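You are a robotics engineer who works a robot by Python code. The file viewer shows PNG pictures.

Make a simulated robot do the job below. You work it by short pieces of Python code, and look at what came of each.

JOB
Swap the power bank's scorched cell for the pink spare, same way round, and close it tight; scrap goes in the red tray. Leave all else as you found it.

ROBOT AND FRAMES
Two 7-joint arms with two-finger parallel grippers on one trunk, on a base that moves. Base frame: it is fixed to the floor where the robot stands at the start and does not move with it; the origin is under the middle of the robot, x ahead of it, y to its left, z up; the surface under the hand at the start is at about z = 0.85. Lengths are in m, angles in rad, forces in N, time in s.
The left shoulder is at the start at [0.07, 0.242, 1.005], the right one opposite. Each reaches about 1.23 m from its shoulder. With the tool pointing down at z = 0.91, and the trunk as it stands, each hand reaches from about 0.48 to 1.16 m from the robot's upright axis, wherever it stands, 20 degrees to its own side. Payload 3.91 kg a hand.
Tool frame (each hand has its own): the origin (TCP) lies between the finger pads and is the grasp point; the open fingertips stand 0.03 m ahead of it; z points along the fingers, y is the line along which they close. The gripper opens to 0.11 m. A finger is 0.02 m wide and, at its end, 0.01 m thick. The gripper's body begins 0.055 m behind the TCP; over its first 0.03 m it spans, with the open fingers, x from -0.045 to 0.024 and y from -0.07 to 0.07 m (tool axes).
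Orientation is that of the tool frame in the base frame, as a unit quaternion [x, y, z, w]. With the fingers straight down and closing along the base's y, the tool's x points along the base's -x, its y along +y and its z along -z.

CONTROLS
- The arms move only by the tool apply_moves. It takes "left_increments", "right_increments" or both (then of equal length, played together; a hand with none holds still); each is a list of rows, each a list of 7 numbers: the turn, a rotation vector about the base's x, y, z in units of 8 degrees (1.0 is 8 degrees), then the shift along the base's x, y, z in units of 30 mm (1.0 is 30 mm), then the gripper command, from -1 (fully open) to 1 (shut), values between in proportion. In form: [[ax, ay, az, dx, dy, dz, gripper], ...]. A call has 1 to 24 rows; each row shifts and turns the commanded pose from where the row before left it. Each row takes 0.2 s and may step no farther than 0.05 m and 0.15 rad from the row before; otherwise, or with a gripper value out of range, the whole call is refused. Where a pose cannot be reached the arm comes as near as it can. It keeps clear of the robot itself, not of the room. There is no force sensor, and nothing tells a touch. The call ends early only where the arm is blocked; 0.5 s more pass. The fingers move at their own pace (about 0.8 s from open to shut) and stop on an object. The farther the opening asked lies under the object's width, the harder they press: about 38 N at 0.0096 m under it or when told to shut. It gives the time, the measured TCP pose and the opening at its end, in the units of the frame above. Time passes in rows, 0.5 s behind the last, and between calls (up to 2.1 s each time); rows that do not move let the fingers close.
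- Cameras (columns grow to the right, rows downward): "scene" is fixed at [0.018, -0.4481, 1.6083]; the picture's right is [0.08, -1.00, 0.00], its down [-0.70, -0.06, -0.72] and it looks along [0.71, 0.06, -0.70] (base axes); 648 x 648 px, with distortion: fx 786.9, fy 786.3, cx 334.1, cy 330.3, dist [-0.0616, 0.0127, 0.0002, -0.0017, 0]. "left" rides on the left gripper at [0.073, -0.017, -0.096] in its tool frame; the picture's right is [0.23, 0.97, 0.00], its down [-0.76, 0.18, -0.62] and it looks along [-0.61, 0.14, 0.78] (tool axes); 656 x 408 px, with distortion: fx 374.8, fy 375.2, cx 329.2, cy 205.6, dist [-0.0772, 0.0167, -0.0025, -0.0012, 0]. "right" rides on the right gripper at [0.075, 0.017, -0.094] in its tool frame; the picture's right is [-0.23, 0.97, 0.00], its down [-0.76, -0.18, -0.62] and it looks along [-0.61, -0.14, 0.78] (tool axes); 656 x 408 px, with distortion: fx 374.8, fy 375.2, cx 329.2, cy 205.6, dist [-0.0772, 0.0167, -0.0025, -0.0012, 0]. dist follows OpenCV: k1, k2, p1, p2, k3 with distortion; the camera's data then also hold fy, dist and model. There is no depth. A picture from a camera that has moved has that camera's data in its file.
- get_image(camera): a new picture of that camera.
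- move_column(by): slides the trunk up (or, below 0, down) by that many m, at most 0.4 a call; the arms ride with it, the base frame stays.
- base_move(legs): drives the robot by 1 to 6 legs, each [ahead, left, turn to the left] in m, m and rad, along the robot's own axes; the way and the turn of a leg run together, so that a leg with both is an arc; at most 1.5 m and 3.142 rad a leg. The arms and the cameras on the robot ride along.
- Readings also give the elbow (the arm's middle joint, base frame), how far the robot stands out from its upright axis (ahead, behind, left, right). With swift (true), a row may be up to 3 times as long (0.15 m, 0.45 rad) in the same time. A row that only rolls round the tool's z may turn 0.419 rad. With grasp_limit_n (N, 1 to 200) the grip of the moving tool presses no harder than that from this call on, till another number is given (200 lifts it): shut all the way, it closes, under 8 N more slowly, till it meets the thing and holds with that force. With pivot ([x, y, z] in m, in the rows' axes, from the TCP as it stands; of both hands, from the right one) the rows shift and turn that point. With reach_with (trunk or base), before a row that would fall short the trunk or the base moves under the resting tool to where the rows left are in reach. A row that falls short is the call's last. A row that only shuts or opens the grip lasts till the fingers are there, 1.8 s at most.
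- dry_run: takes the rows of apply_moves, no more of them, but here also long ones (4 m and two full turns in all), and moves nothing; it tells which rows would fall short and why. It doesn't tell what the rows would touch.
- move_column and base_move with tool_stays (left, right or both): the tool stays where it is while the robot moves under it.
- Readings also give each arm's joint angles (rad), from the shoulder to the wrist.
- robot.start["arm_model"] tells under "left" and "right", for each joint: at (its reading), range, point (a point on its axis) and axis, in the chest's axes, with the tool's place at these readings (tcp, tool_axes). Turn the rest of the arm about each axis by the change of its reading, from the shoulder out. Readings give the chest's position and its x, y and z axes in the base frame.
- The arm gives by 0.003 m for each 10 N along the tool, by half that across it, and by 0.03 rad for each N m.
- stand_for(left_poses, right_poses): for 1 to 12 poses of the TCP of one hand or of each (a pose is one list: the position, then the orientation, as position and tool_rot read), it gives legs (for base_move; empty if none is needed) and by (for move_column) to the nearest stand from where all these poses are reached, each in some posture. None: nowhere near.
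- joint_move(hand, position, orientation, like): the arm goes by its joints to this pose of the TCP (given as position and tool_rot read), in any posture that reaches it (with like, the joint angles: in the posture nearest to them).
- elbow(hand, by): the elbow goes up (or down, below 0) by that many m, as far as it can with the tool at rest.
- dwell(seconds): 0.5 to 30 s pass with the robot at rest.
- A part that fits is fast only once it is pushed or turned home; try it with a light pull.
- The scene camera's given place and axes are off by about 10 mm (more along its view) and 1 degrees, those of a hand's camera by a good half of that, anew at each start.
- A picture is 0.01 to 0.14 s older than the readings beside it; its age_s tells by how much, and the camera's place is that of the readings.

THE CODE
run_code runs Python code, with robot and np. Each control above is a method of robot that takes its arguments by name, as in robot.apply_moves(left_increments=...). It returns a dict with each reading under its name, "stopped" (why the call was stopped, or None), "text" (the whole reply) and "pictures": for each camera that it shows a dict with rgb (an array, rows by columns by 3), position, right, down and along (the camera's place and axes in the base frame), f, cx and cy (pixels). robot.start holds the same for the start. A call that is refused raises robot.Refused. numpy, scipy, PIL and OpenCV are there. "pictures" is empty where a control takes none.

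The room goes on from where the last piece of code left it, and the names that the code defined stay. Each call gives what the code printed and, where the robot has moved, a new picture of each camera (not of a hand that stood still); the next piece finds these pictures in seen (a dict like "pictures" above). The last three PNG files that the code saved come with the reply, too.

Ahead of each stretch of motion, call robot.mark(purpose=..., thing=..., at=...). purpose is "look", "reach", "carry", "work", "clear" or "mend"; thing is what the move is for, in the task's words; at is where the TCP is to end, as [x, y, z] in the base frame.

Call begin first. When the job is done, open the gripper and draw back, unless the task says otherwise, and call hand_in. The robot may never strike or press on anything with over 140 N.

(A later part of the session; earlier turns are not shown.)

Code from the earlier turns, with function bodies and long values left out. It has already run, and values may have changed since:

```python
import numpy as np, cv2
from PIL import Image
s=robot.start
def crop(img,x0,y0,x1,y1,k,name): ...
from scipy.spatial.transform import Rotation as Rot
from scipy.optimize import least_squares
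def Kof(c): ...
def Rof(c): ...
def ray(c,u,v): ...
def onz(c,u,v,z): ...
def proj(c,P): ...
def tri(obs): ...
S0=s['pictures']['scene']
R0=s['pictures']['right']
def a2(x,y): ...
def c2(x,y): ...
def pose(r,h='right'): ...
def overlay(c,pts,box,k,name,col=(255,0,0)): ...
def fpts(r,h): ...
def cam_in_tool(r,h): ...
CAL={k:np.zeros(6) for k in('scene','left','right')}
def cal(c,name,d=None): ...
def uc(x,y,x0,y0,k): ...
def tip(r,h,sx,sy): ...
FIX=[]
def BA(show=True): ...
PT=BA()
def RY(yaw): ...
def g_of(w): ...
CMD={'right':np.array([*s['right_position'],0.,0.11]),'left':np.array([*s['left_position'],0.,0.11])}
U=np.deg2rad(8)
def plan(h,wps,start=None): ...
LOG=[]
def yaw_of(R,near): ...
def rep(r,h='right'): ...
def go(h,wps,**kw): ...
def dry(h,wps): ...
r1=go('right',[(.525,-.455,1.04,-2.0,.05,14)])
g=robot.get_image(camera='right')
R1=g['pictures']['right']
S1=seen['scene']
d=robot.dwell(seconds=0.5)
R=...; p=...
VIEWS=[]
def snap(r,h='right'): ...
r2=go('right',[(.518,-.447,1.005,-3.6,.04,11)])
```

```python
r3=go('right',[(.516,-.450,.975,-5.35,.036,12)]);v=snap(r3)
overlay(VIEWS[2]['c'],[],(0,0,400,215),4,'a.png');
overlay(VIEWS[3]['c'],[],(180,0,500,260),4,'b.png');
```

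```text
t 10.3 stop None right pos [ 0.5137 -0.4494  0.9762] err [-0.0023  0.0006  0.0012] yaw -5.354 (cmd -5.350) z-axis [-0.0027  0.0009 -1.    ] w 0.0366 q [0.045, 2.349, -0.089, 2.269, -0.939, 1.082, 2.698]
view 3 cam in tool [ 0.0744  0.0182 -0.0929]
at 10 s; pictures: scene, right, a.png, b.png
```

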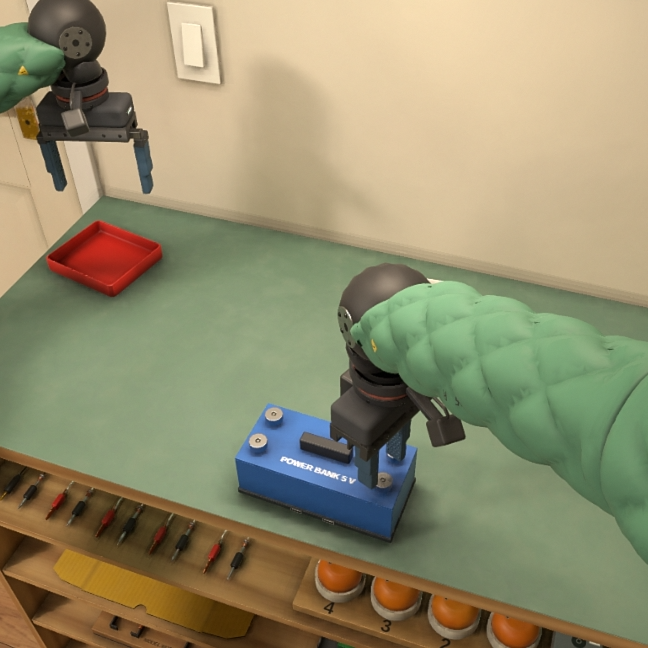

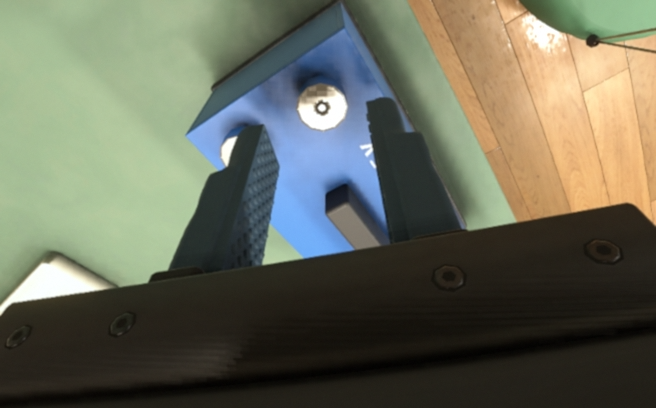

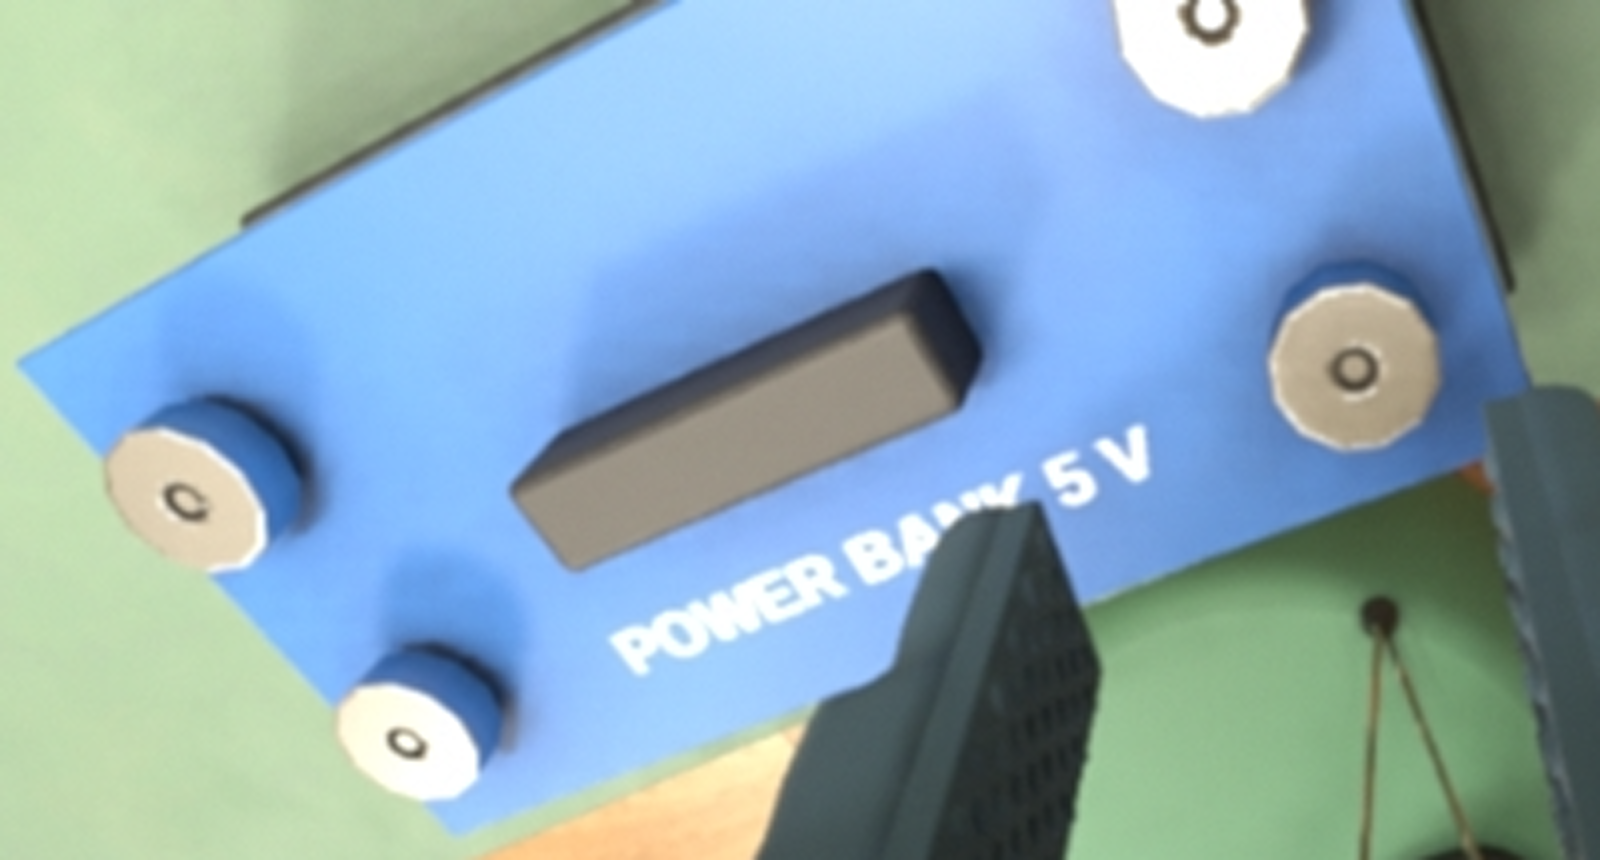

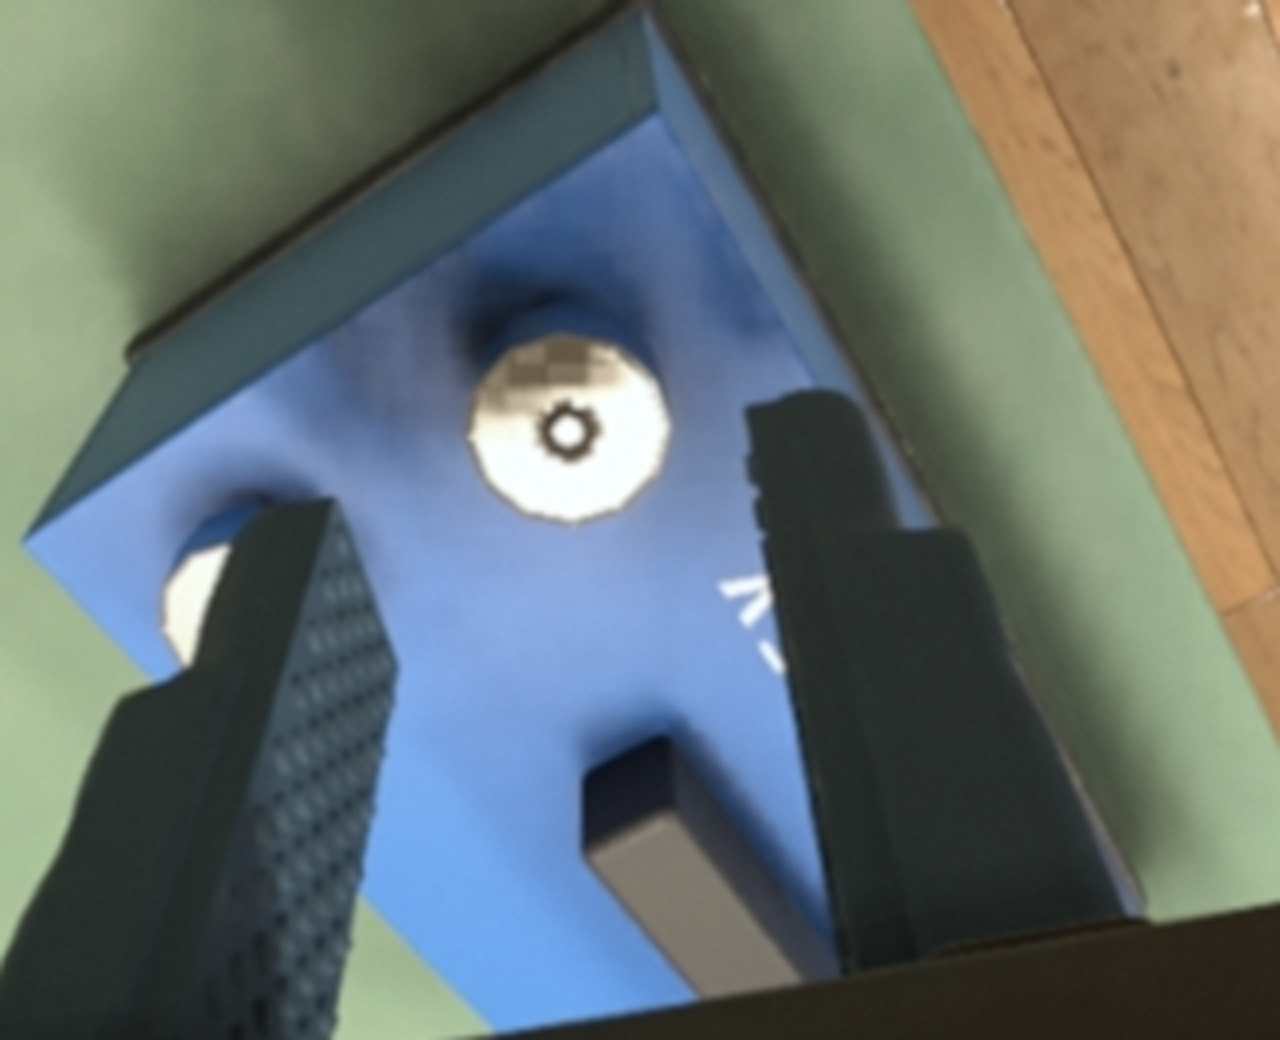

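```python
CN=np.array([.075,.017,-.094])
RN=Rot.from_matrix(np.array([[-0.2272,0.9738,0],[-0.7612,-0.1776,-0.6237],[-0.6074,-0.1417,0.7817]]).T)
def vposes(v):
    p,R=pose(v['r']);c=v['c'];Rc=Rot.from_matrix(Rof(c))*RN.inv();pc=c['position']-Rc.apply(CN)
    return p,R,pc,Rc
for v in VIEWS:
    p,R,pc,Rc=vposes(v);Rm=RY(v['cmd'][3])
    print(p-v['cmd'][:3],pc-v['cmd'][:3],(R*Rm.inv()).as_rotvec(),(Rc*Rm.inv()).as_rotvec())
def mkcam(p,R,T):
    Rc=R*RN*Rot.from_rotvec(T[3:]);m=Rc.as_matrix()
    return dict(position=p+R.apply(CN+T[:3]),right=m[:,0],down=m[:,1],along=m[:,2],f=374.8,fy=375.2,cx=329.2,cy=205.6,dist=R0['dist'])
def vmean(v):
    p,R,pc,Rc=vposes(v);return (p+pc)/2,Rot.concatenate([R,Rc]).mean()
# bank model
BP=dict(x=.555,y=-.387,th=-.3,L=.0925,W=.0435,a=.074,b=.021,zc=.914,zn=.927,hl=.029,hw=.006,zh=.93)
def bank(B,u,w,z):
    c,s_=np.cos(B['th']),np.sin(B['th']);return np.array([B['x']+c*w-s_*u,B['y']+s_*w+c*u,z])
def bpt(B,i):
    w=1 if i[1]=='F' else -1;u=1 if i[2]=='L' else -1
    if i[0]=='n': return bank(B,u*B['a'],w*B['b'],B['zn'])
    if i[0]=='c': return bank(B,u*B['L'],w*B['W'],B['zc'])
    if i[0]=='h': return bank(B,u*B['hl'],w*B['hw'],B['zh'])
VO=[(0,'nFR',c2(559,260)),(0,'cFR',c2(333,376)),
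 (1,'nNR',uc(387,366,225,0,5)),(1,'nFR',uc(745,235,225,0,5)),(1,'cNR',uc(286,535,225,0,5)),(1,'cFR',uc(968,290,225,0,5)),
 (2,'nFL',uc(186,501,0,0,4)),(2,'nNL',uc(406,742,0,0,4)),(2,'nNR',uc(1354,369,0,0,4)),(2,'nFR',uc(1210,15,0,0,4)),(2,'cFL',uc(16,363,0,0,4)),(2,'cNL',uc(457,836,0,0,4)),
 (2,'hFL',uc(509,490,0,0,4)),(2,'hNL',uc(574,574,0,0,4)),(2,'hNR',uc(963,408,0,0,4)),(2,'hFR',uc(907,309,0,0,4)),
 (3,'nNR',uc(569,431,180,0,4)),(3,'cNR',uc(660,110,180,0,4)),(3,'cFR',uc(23,542,180,0,4)),(3,'hFR',uc(583,851,180,0,4)),(3,'hNR',uc(675,806,180,0,4))]
SO=[('nNL',a2(190,277)),('nNR',a2(815,476)),('nFR',a2(877,330)),('nFL',a2(269,146)),('cNL',a2(77,364)),('cNR',a2(862,619)),('cFR',a2(988,316)),('cFL',a2(241,91))]
FO=[(.11,1,-1,uc(427,121,90,120,5)),(.11,-1,-1,uc(530,319,90,120,5)),(.11,1,1,uc(147,126,440,55,5)),(.11,-1,1,uc(150,372,440,55,5)),
    (.05,1,-1,uc(109,639,225,0,5)),(.05,-1,-1,uc(194,850,225,0,5)),(.05,1,1,uc(798,492,225,0,5)),
    (.04,1,-1,uc(1038,501,0,0,4)),(.04,-1,-1,uc(1102,668,0,0,4)),(.04,1,1,uc(1484,405,0,0,4)),
    (.0366,1,-1,uc(333,498,180,0,4)),(.0366,-1,-1,uc(398,667,180,0,4)),(.0366,1,1,uc(745,409,180,0,4))]
def BA2():
    global TC,BP,VD,FG
    ks=list(BP);vs=sorted({o[0] for o in VO});VM={i:vmean(VIEWS[i]) for i in vs}
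    def unpack(x): return x[:6],x[6:12],x[12:15],dict(zip(ks,x[15:15+len(ks)])),dict(zip(vs,x[15+len(ks):].reshape(-1,6)))
    def f(x):
        T,D,F,B,V=unpack(x);r=[]
        C={i:mkcam(VM[i][0]+V[i][:3],Rot.from_rotvec(V[i][3:])*VM[i][1],T) for i in vs}
        for i,k,uv in VO: r+=list((proj(C[i],bpt(B,k))[0]-uv)/(.8 if k[0]=='h' else .4))
        sc=cal(S0,'scene',D)
        for k,uv in SO: r+=list((proj(sc,bpt(B,k))[0]-uv)/.4)
        c0=mkcam(np.zeros(3),Rot.identity(),T)
        for w,sx,sy,uv in FO: r+=list((proj(c0,[sx*(.01+F[0]),sy*(w/2+F[1]),.03+F[2]])[0]-uv)/.7)
        for c,n,X,uv,sg in FIX:
            if n=='scene': r+=list((proj(sc,X)[0]-uv)/1.5)
        r+=list(D/[.01,.01,.02,.017,.017,.017])+list(T/[.006,.006,.008,.01,.01,.01])+list(F/[.001,.001,.001])
        for i in vs: r+=list(V[i]/[.0006,.0006,.0006,.002,.002,.002])
        return np.array(r)
    x0=np.concatenate([np.zeros(6),CAL['scene'],np.zeros(3),[BP[k] for k in ks],np.zeros(6*len(vs))])
    o=least_squares(f,x0,x_scale=.001);TC,CAL['scene'],FG,BP,VD=unpack(o.x)
    sd=unpack(np.sqrt(np.diag(np.linalg.inv(o.jac.T@o.jac))))
    print('TC',TC,sd[0]);print('scene',CAL['scene']);print('FG',FG,sd[2]);print({k:(round(BP[k],4),round(sd[3][k],4)) for k in ks});print(VD);print(o.fun.round(1))
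BA2()
for k in('nNR','nFR','nNL','nFL'):print(k,bpt(BP,k))
```

```text
[0. 0. 0.] [ 0.0013 -0.0005 -0.0009] [0. 0. 0.] [-0.0005  0.0016  0.0022]
[-0.0031  0.0014  0.0021] [-0.0013 -0.0002  0.0007] [-0.0032  0.005  -0.0011] [-0.0048  0.0059 -0.003 ]
[-0.0021  0.0012  0.0004] [-0.0009  0.0002  0.0003] [0.0068 0.0025 0.0005] [ 0.0062  0.0011 -0.0002]
[-0.0023  0.0006  0.0012] [-0.0028  0.0016  0.0001] [ 0.0009  0.0027 -0.0041] [ 0.0005  0.002  -0.0066]
TC [-0.0097  0.0013 -0.0038  0.0015  0.0042 -0.0012] [0.0005 0.0004 0.0008 0.0031 0.0026 0.0016]
scene [-0.0049  0.0001 -0.0146  0.0191 -0.0013  0.0103]
FG [-0.0004  0.001  -0.0001] [0.0001 0.0001 0.0008]
{'x': (np.float64(0.5524), np.float64(0.0004)), 'y': (np.float64(-0.3869), np.float64(0.0005)), 'th': (np.float64(-0.3018), np.float64(0.002)), 'L': (np.float64(0.0926), np.float64(0.0003)), 'W': (np.float64(0.0437), np.float64(0.0002)), 'a': (np.float64(0.0738), np.float64(0.0003)), 'b': (np.float64(0.0209), np.float64(0.0001)), 'zc': (np.float64(0.9166), np.float64(0.001)), 'zn': (np.float64(0.9295), np.float64(0.001)), 'hl': (np.float64(0.0293), np.float64(0.0002)), 'hw': (np.float64(0.0065), np.float64(0.0002)), 'zh': (np.float64(0.9333), np.float64(0.0011))}
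{0: array([-0.0002,  0.0003,  0.0001,  0.0007,  0.0002,  0.0005]), 1: array([-0.0001, -0.0001, -0.0001,  0.0002, -0.    , -0.0007]), 2: array([-0.0002,  0.0002, -0.0002,  0.0002,  0.0001,  0.0011]), 3: array([ 0.0007, -0.0001,  0.0002,  0.    , -0.0003, -0.0006])}
[ 0.4 -0.3 -0.2  0.2  0.5  0.7  0.3 -0.  -0.5 -1.  -0.4  0.2  0.6  0.3  0.8  0.2 -0.   0.   0.2 -0.2 -0.1  0.5 -0.8 -0.2 -0.5 -0.7 -0.3 -0.7 -0.2
  0.1 -0.3  0.2  0.1  0.2  0.1 -0.1  0.   0.  -0.5  0.2 -0.7  0.   0.3  0.3  0.4 -0.4  0.7  0.1  0.3 -0.4 -1.1  0.2 -0.   0.8 -0.6 -0.5  0.4  0.
 -0.9  0.2  0.  -0.2  0.1  0.6 -0.3 -0.4  0.3  0.3 -0.1 -0.1  0.2 -0.3  0.1 -0.1 -0.1  0.7 -0.2 -0.3  0.9 -0.4 -0.  -0.1 -0.1 -0.3  0.5 -0.7  0.1
 -0.1 -0.3  0.   0.2  0.3 -0.8 -1.  -0.7  0.2 -0.5  0.  -0.7  1.1 -0.1  0.6 -1.6  0.2 -0.5  0.2  0.4 -0.1 -0.4  1.  -0.1 -0.3  0.5  0.2  0.4  0.1
  0.2 -0.1 -0.1 -0.2  0.1 -0.  -0.4 -0.3  0.3 -0.3  0.1  0.   0.6  1.1 -0.2  0.4  0.  -0.2 -0.3]
nNR [ 0.5105 -0.4512  0.9295]
nFR [ 0.5505 -0.4637  0.9295]
nNL [ 0.5544 -0.3102  0.9295]
nFL [ 0.5944 -0.3226  0.9295]
at 10 s; pictures: none, as the robot has not moved
```

```python
OFF=np.array([-.0018,.0009,.0008])  # true - commanded
def cmdp(P): return np.array(P)-OFF
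n=bpt(BP,'nNR');t=cmdp([n[0],n[1],BP['zc']+.033])
robot.mark(purpose="reach",thing="near right thumb nut",at=[float(x) for x in t])
r=go('right',[(t[0],t[1],t[2]+.012,-5.45,.034,1),(t[0],t[1],t[2],None,.034,2),(None,None,None,None,.034,1),(None,None,None,None,0.,1)])
robot.mark(purpose="work",thing="unscrew near right thumb nut",at=[float(x) for x in t])
r=go('right',[(None,None,None,-5.45+.3,0.,3)]);v=snap(r)
def show(v,name='a.png',B=None):
    B=B or BP
    pts=[bpt(B,k+a+b) for k in 'nc' for a in'NF' for b in'LR']
    p,R=vmean(v)
    a=overlay(mkcam(p,R,TC)|{'rgb':v['c']['rgb']},pts,(180,20,500,260),3,None)
    b=overlay(cal(v['s'],'scene'),pts,(220,380,440,560),4,None)
    Image.fromarray(np.hstack([a,b])).save(name)
show(v)
```

```text
t 12.0 stop None right pos [ 0.51   -0.4517  0.9495] err [-0.0023  0.0004  0.0007] yaw -5.449 (cmd -5.450) z-axis [-0.0026  0.001  -1.    ] w 0.0185 q [0.017, 2.367, -0.124, 2.292, -0.963, 1.012, 2.794]
t 13.0 stop None right pos [ 0.5102 -0.4518  0.9495] err [-0.0021  0.0003  0.0007] yaw -5.152 (cmd -5.150) z-axis [-0.0017 -0.0011 -1.    ] w 0.0186 q [0.026, 2.304, -0.094, 2.292, -1.009, 1.073, 2.541]
view 4 cam in tool [ 0.076   0.0176 -0.0933]
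at 13 s; pictures: scene, right, a.png
```

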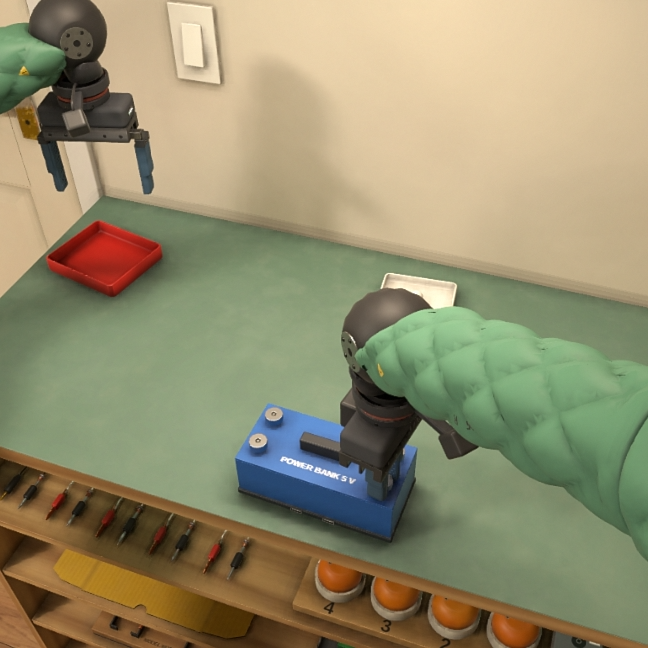

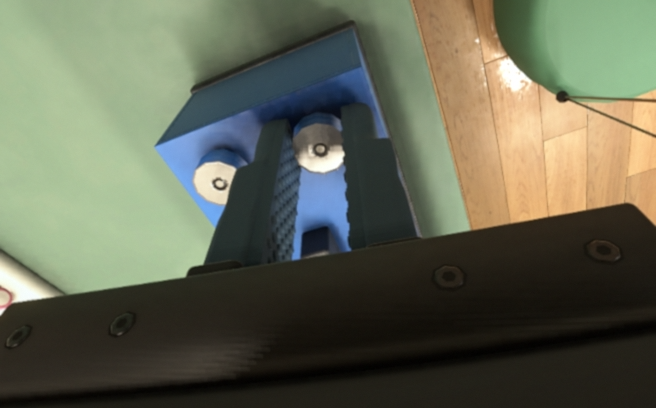

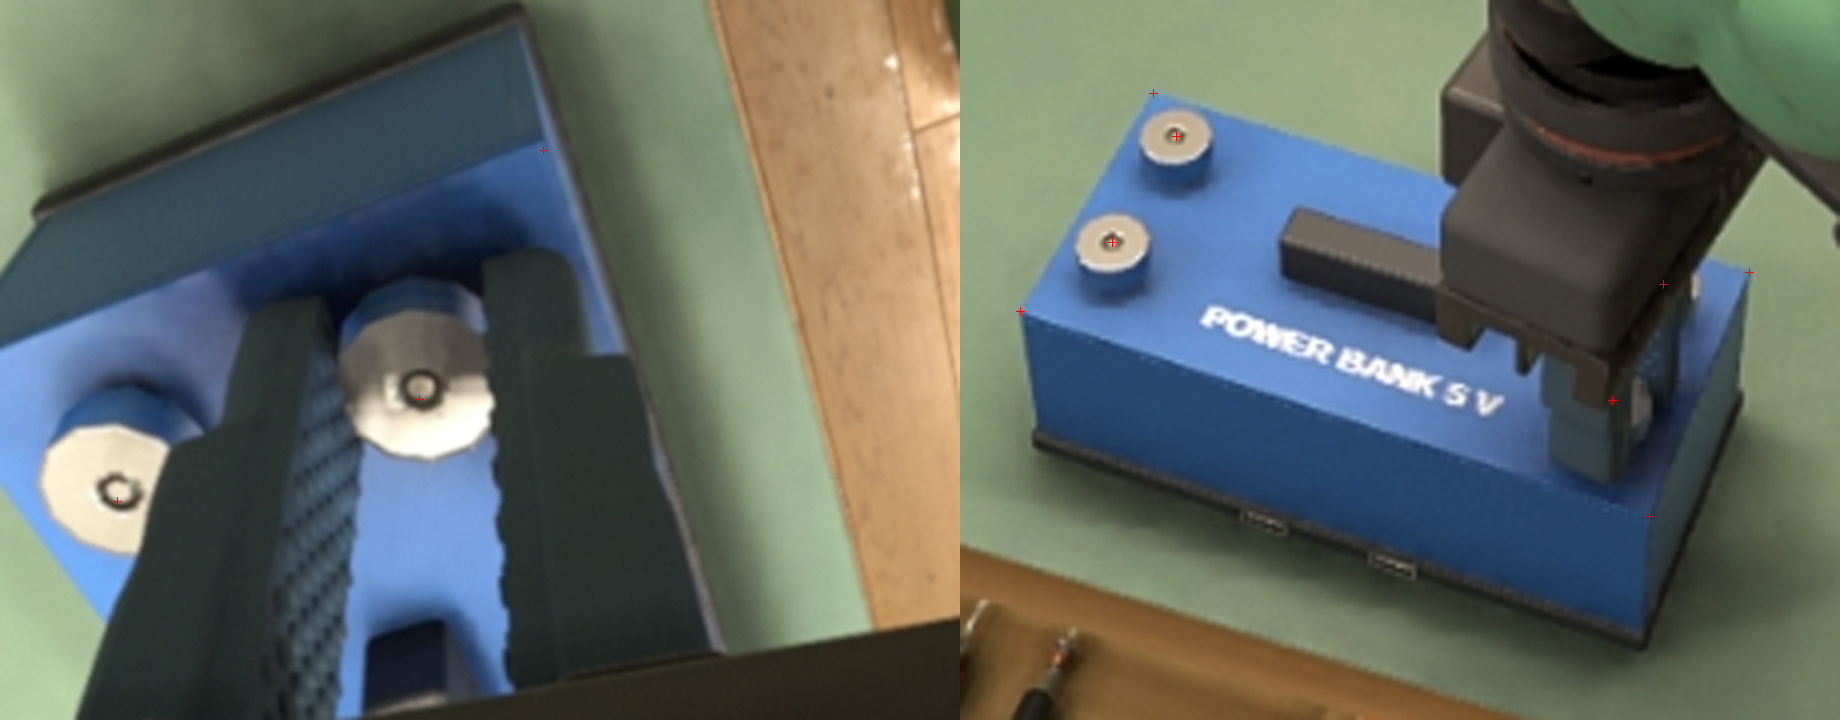

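```python
r=go('right',[(None,None,None,-5.15+2.7,0.,8)]);v=snap(r);show(v)
```

```text
t 14.9 stop None right pos [ 0.5101 -0.4515  0.9499] err [-0.0022  0.0006  0.0011] yaw -2.452 (cmd -2.450) z-axis [-0.0012 -0.0026 -1.    ] w 0.0186 q [-0.012, 1.881, 0.18, 2.292, -1.239, 1.489, 0.049]
view 5 cam in tool [ 0.0755  0.018  -0.0934]
at 15 s; pictures: scene, right, a.png
```

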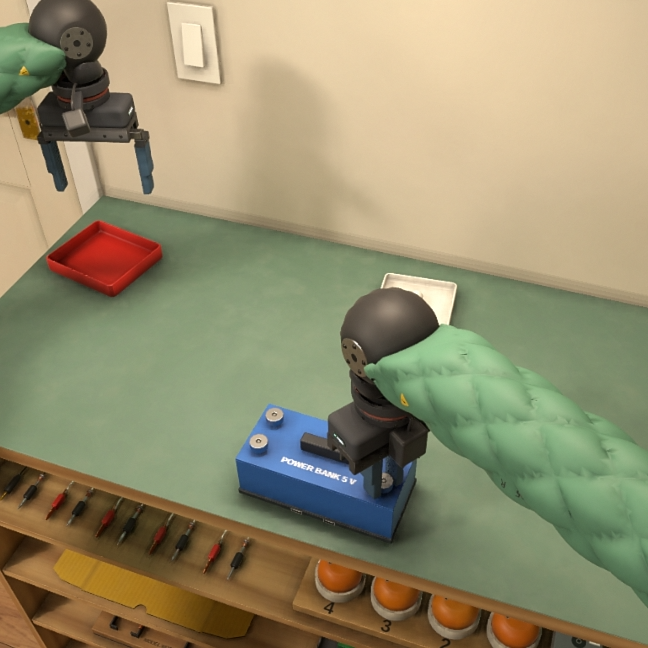

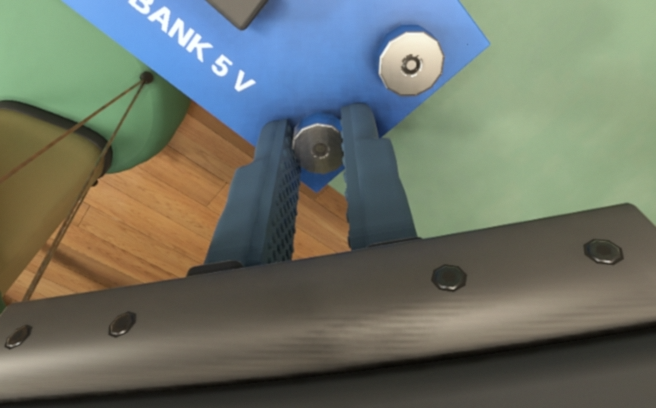

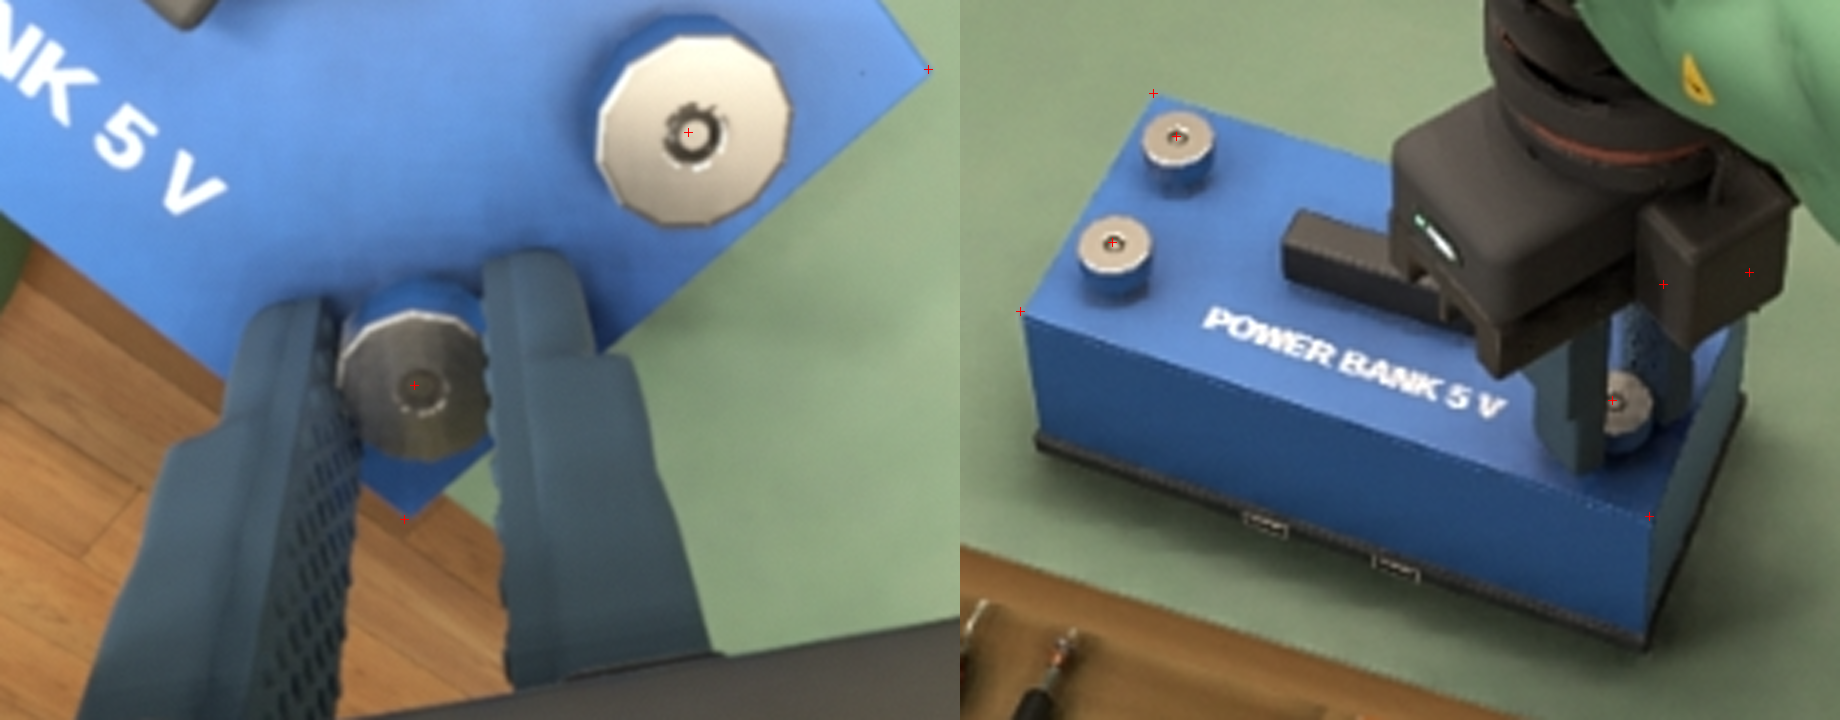

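```python
r=go('right',[(None,None,None,-2.45+2.75,0.,8)]);v=snap(r);show(v)
ims=[cv2.resize(VIEWS[i]['c']['rgb'][105:185,280:360],None,fx=7,fy=7,interpolation=cv2.INTER_CUBIC) for i in(4,5,6)]
Image.fromarray(np.hstack(ims)).save('b.png')
```

```text
t 17.0 stop None right pos [ 0.5092 -0.4523  0.9507] err [-0.0031 -0.0002  0.0019] yaw 0.303 (cmd 0.300) z-axis [-0.0006  0.004  -1.    ] w 0.0186 q [-0.169, 1.742, 0.41, 2.292, -1.292, 1.632, -2.663]
view 6 cam in tool [ 0.0738  0.0165 -0.0933]
at 17 s; pictures: scene, right, a.png, b.png
```

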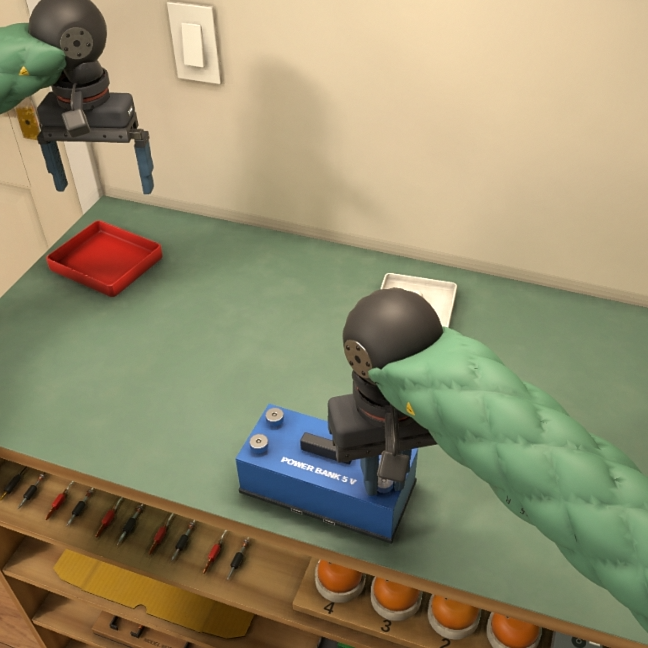

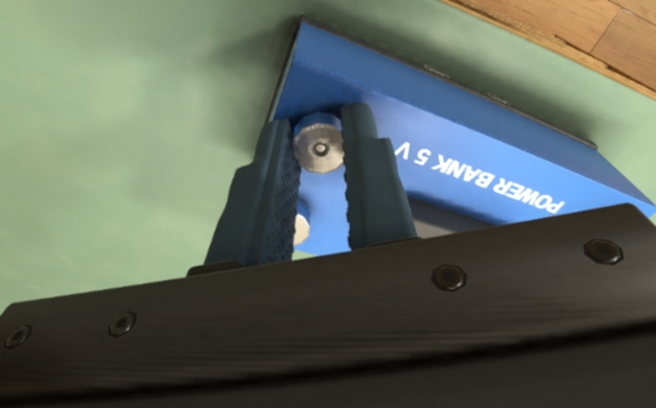

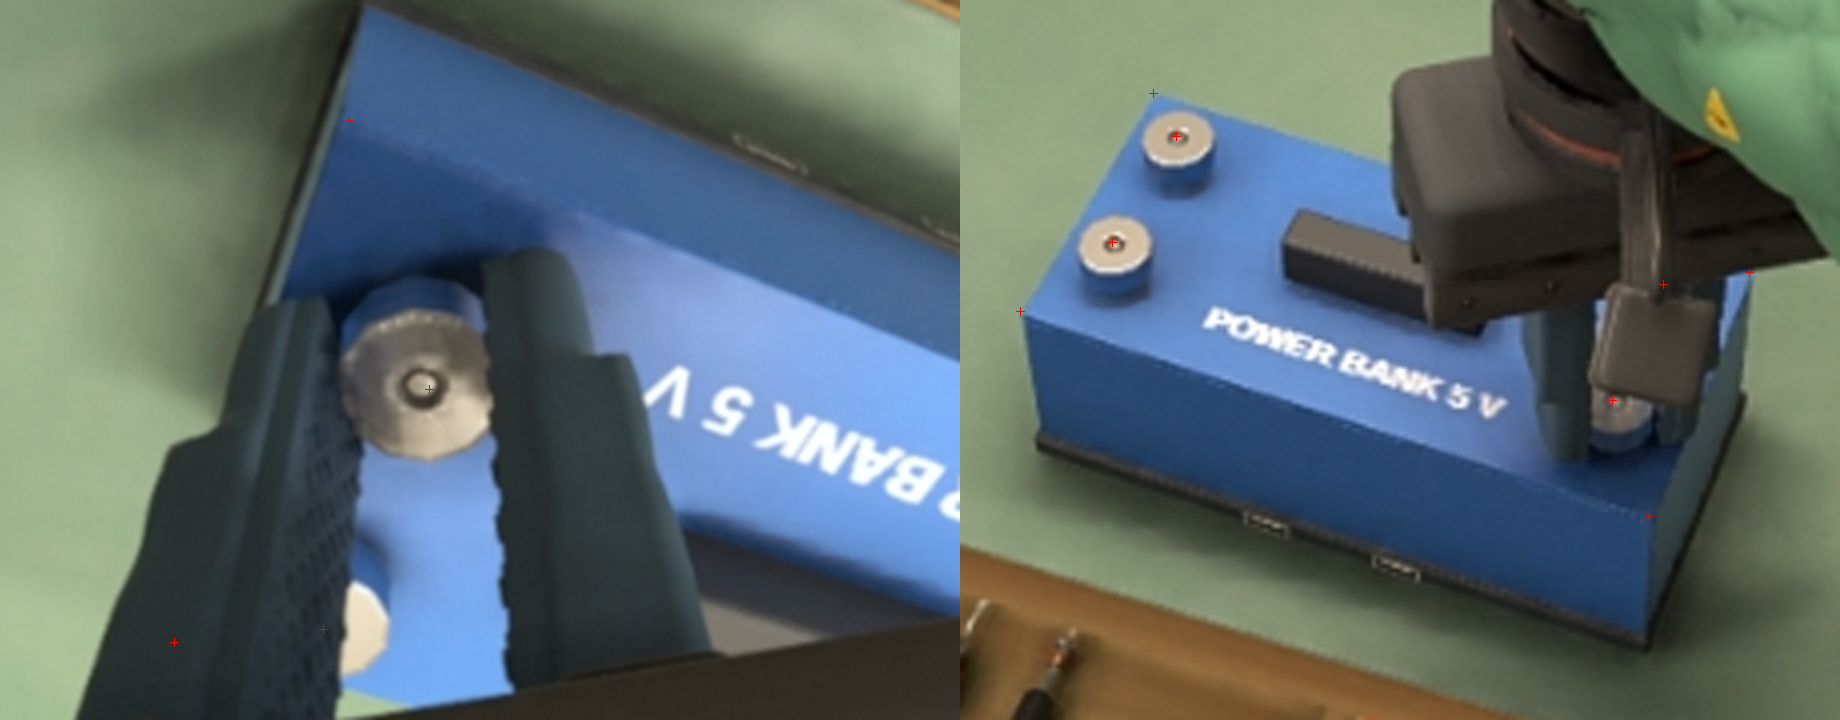

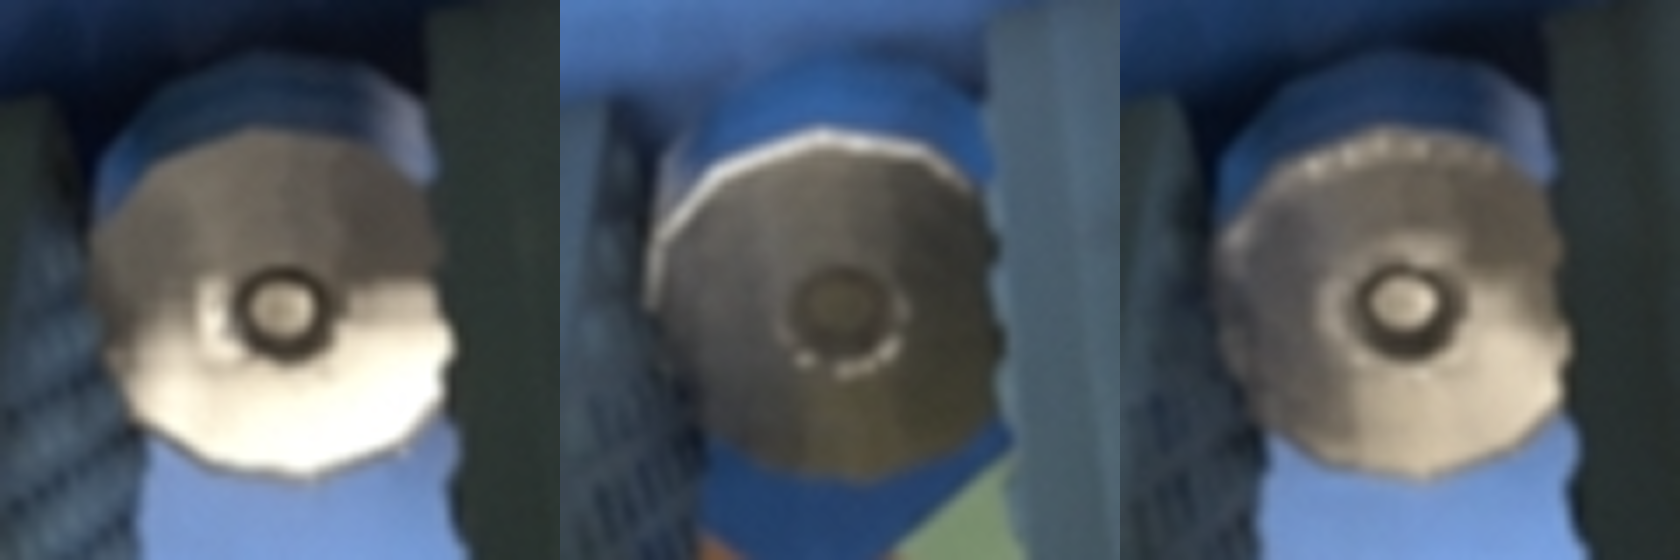

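```python
z0=CMD['right'][2]
r=go('right',[(None,None,z0+.004,None,0.,2)]);v=snap(r);show(v)
def nutcmp(idx,name='b.png'):
    ims=[cv2.resize(VIEWS[i]['c']['rgb'][105:185,280:360],None,fx=7,fy=7,interpolation=cv2.INTER_CUBIC) for i in idx]
    Image.fromarray(np.hstack(ims)).save(name)
nutcmp((4,6,7))
```

```text
t 17.6 stop None right pos [ 0.5093 -0.4528  0.9508] err [-0.003  -0.0007 -0.002 ] yaw 0.303 (cmd 0.300) z-axis [-0.0003  0.002  -1.    ] w 0.0186 q [-0.168, 1.744, 0.41, 2.292, -1.292, 1.63, -2.665]
view 7 cam in tool [ 0.076   0.0168 -0.0938]
at 18 s; pictures: scene, a.png, b.png
```

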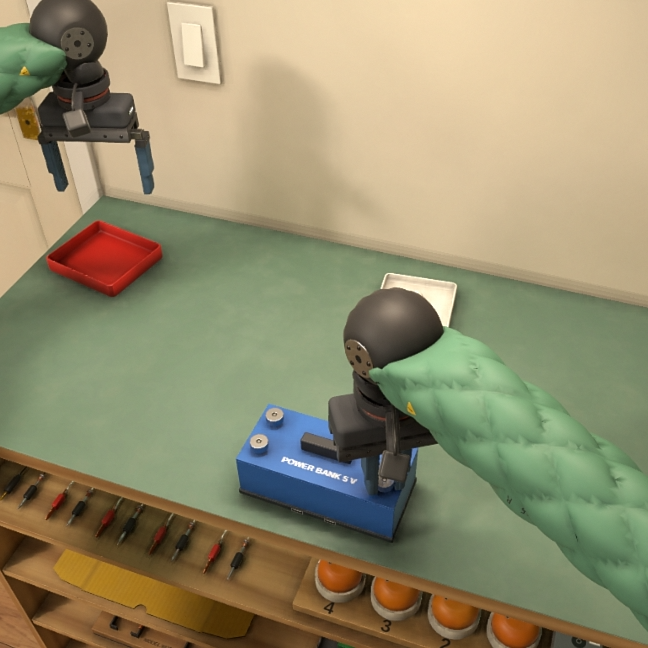

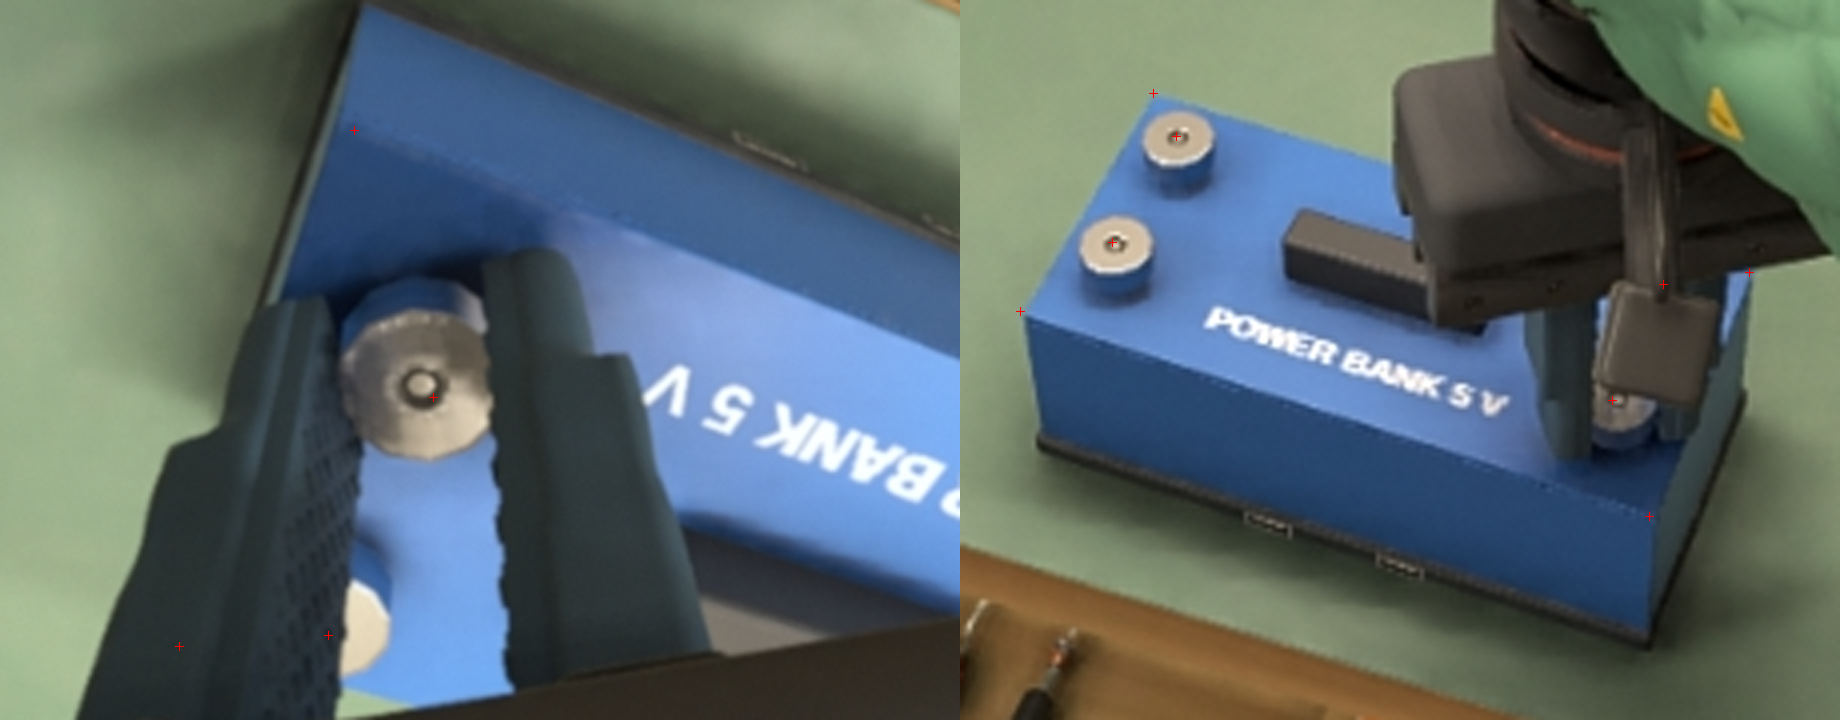

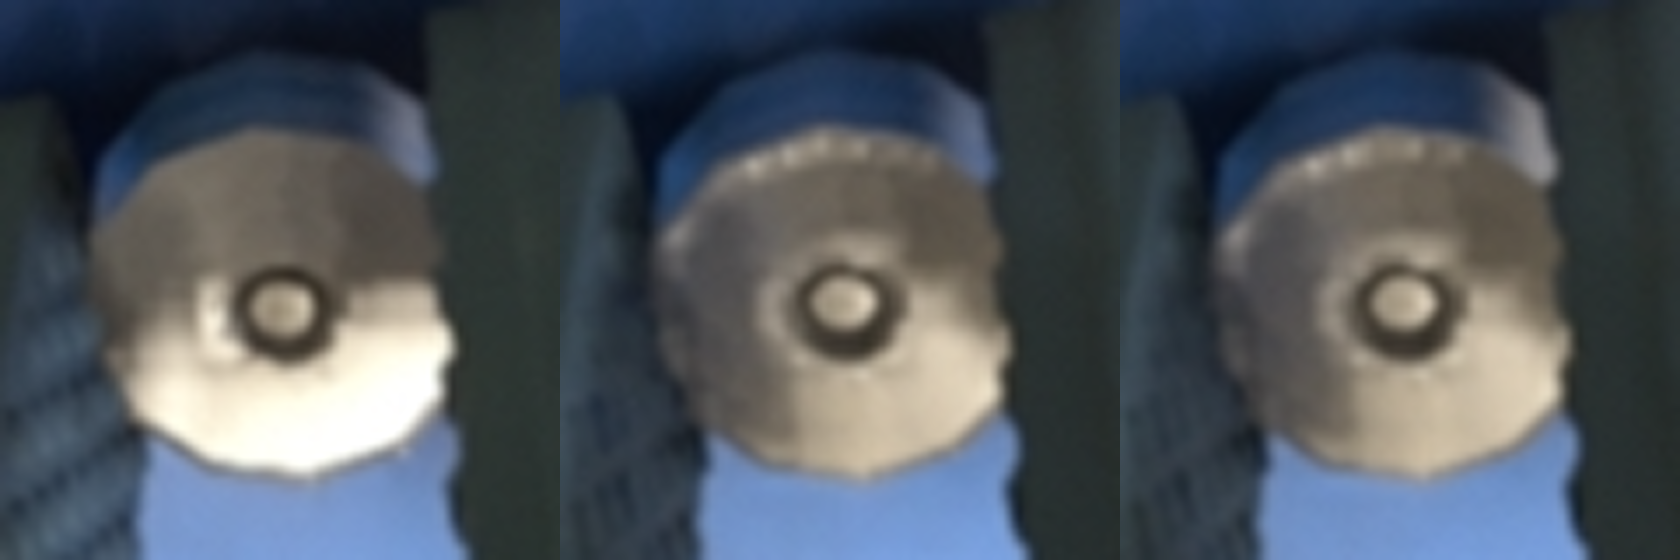

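```python
def stroke(y0,y1,z=None,wo=.027,regrip=True):
    w=[]
    if regrip:
        n=int(np.ceil(abs(y0-CMD['right'][3])/.41))
        w+=[(None,None,None,None,wo,1),(None,None,None,y0,wo,n)]
        if z is not None: w+=[(None,None,z,None,wo,1)]
    return w
def roll(y,w,step=.41):
    n=max(1,int(np.ceil(abs(y-CMD['right'][3])/step)));return go('right',[(None,None,None,y,w,n)])
def grip(w,**kw):
    CMD['right'][4]=w;r=robot.apply_moves(right_increments=[[0,0,0,0,0,0,g_of(w)]],**kw);LOG.append(r);return r
def rows_roll(dy,w,step=.41):
    n=max(1,int(np.ceil(abs(dy)/step)));return [[0,0,dy/n/U,0,0,0,g_of(w)]]*n
def rows_grip(w): return [[0,0,0,0,0,0,g_of(w)]]
def rows_z(dz,w,n=1): return [[0,0,0,0,0,dz/n/.03,g_of(w)]]*n
def run(rows,h='right',quiet=False,**kw):
    rows=[[float(x) for x in q] for q in rows]
    for i in range(0,len(rows),24):
        part=rows[i:i+24]
        r=robot.apply_moves(**{h+'_increments':part},**kw);LOG.append(r)
        a=np.array(part);CMD[h][:3]+=a[:,3:6].sum(0)*.03;CMD[h][3]+=a[:,2].sum()*U;CMD[h][4]=(1-a[-1,6])*.055
        if r['stopped']: print(r['text']);raise RuntimeError('stopped')
    if not quiet: rep(r,h)
    return r
r=run(rows_z(-.003,0)+rows_grip(.027)+rows_roll(-5.7,.027)+rows_grip(0))
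r=run(rows_roll(5.7,0));v=snap(r);show(v);nutcmp((4,6,8))
```

```text
t 22.1 stop None right pos [ 0.5091 -0.4531  0.9507] err [-0.0032 -0.001   0.0009] yaw -5.405 (cmd -5.400) z-axis [ 0.0054  0.0026 -1.    ] w 0.0194 q [0.031, 2.332, -0.113, 2.292, -0.988, 1.045, 2.772]
t 25.4 stop None right pos [ 0.5088 -0.454   0.9519] err [-0.0035 -0.0019  0.0021] yaw 0.305 (cmd 0.300) z-axis [ 0.0023 -0.0017 -1.    ] w 0.0187 q [-0.176, 1.74, 0.419, 2.293, -1.299, 1.634, -2.667]
view 8 cam in tool [ 0.0736  0.017  -0.0939]
at 25 s; pictures: scene, a.png, b.png
```

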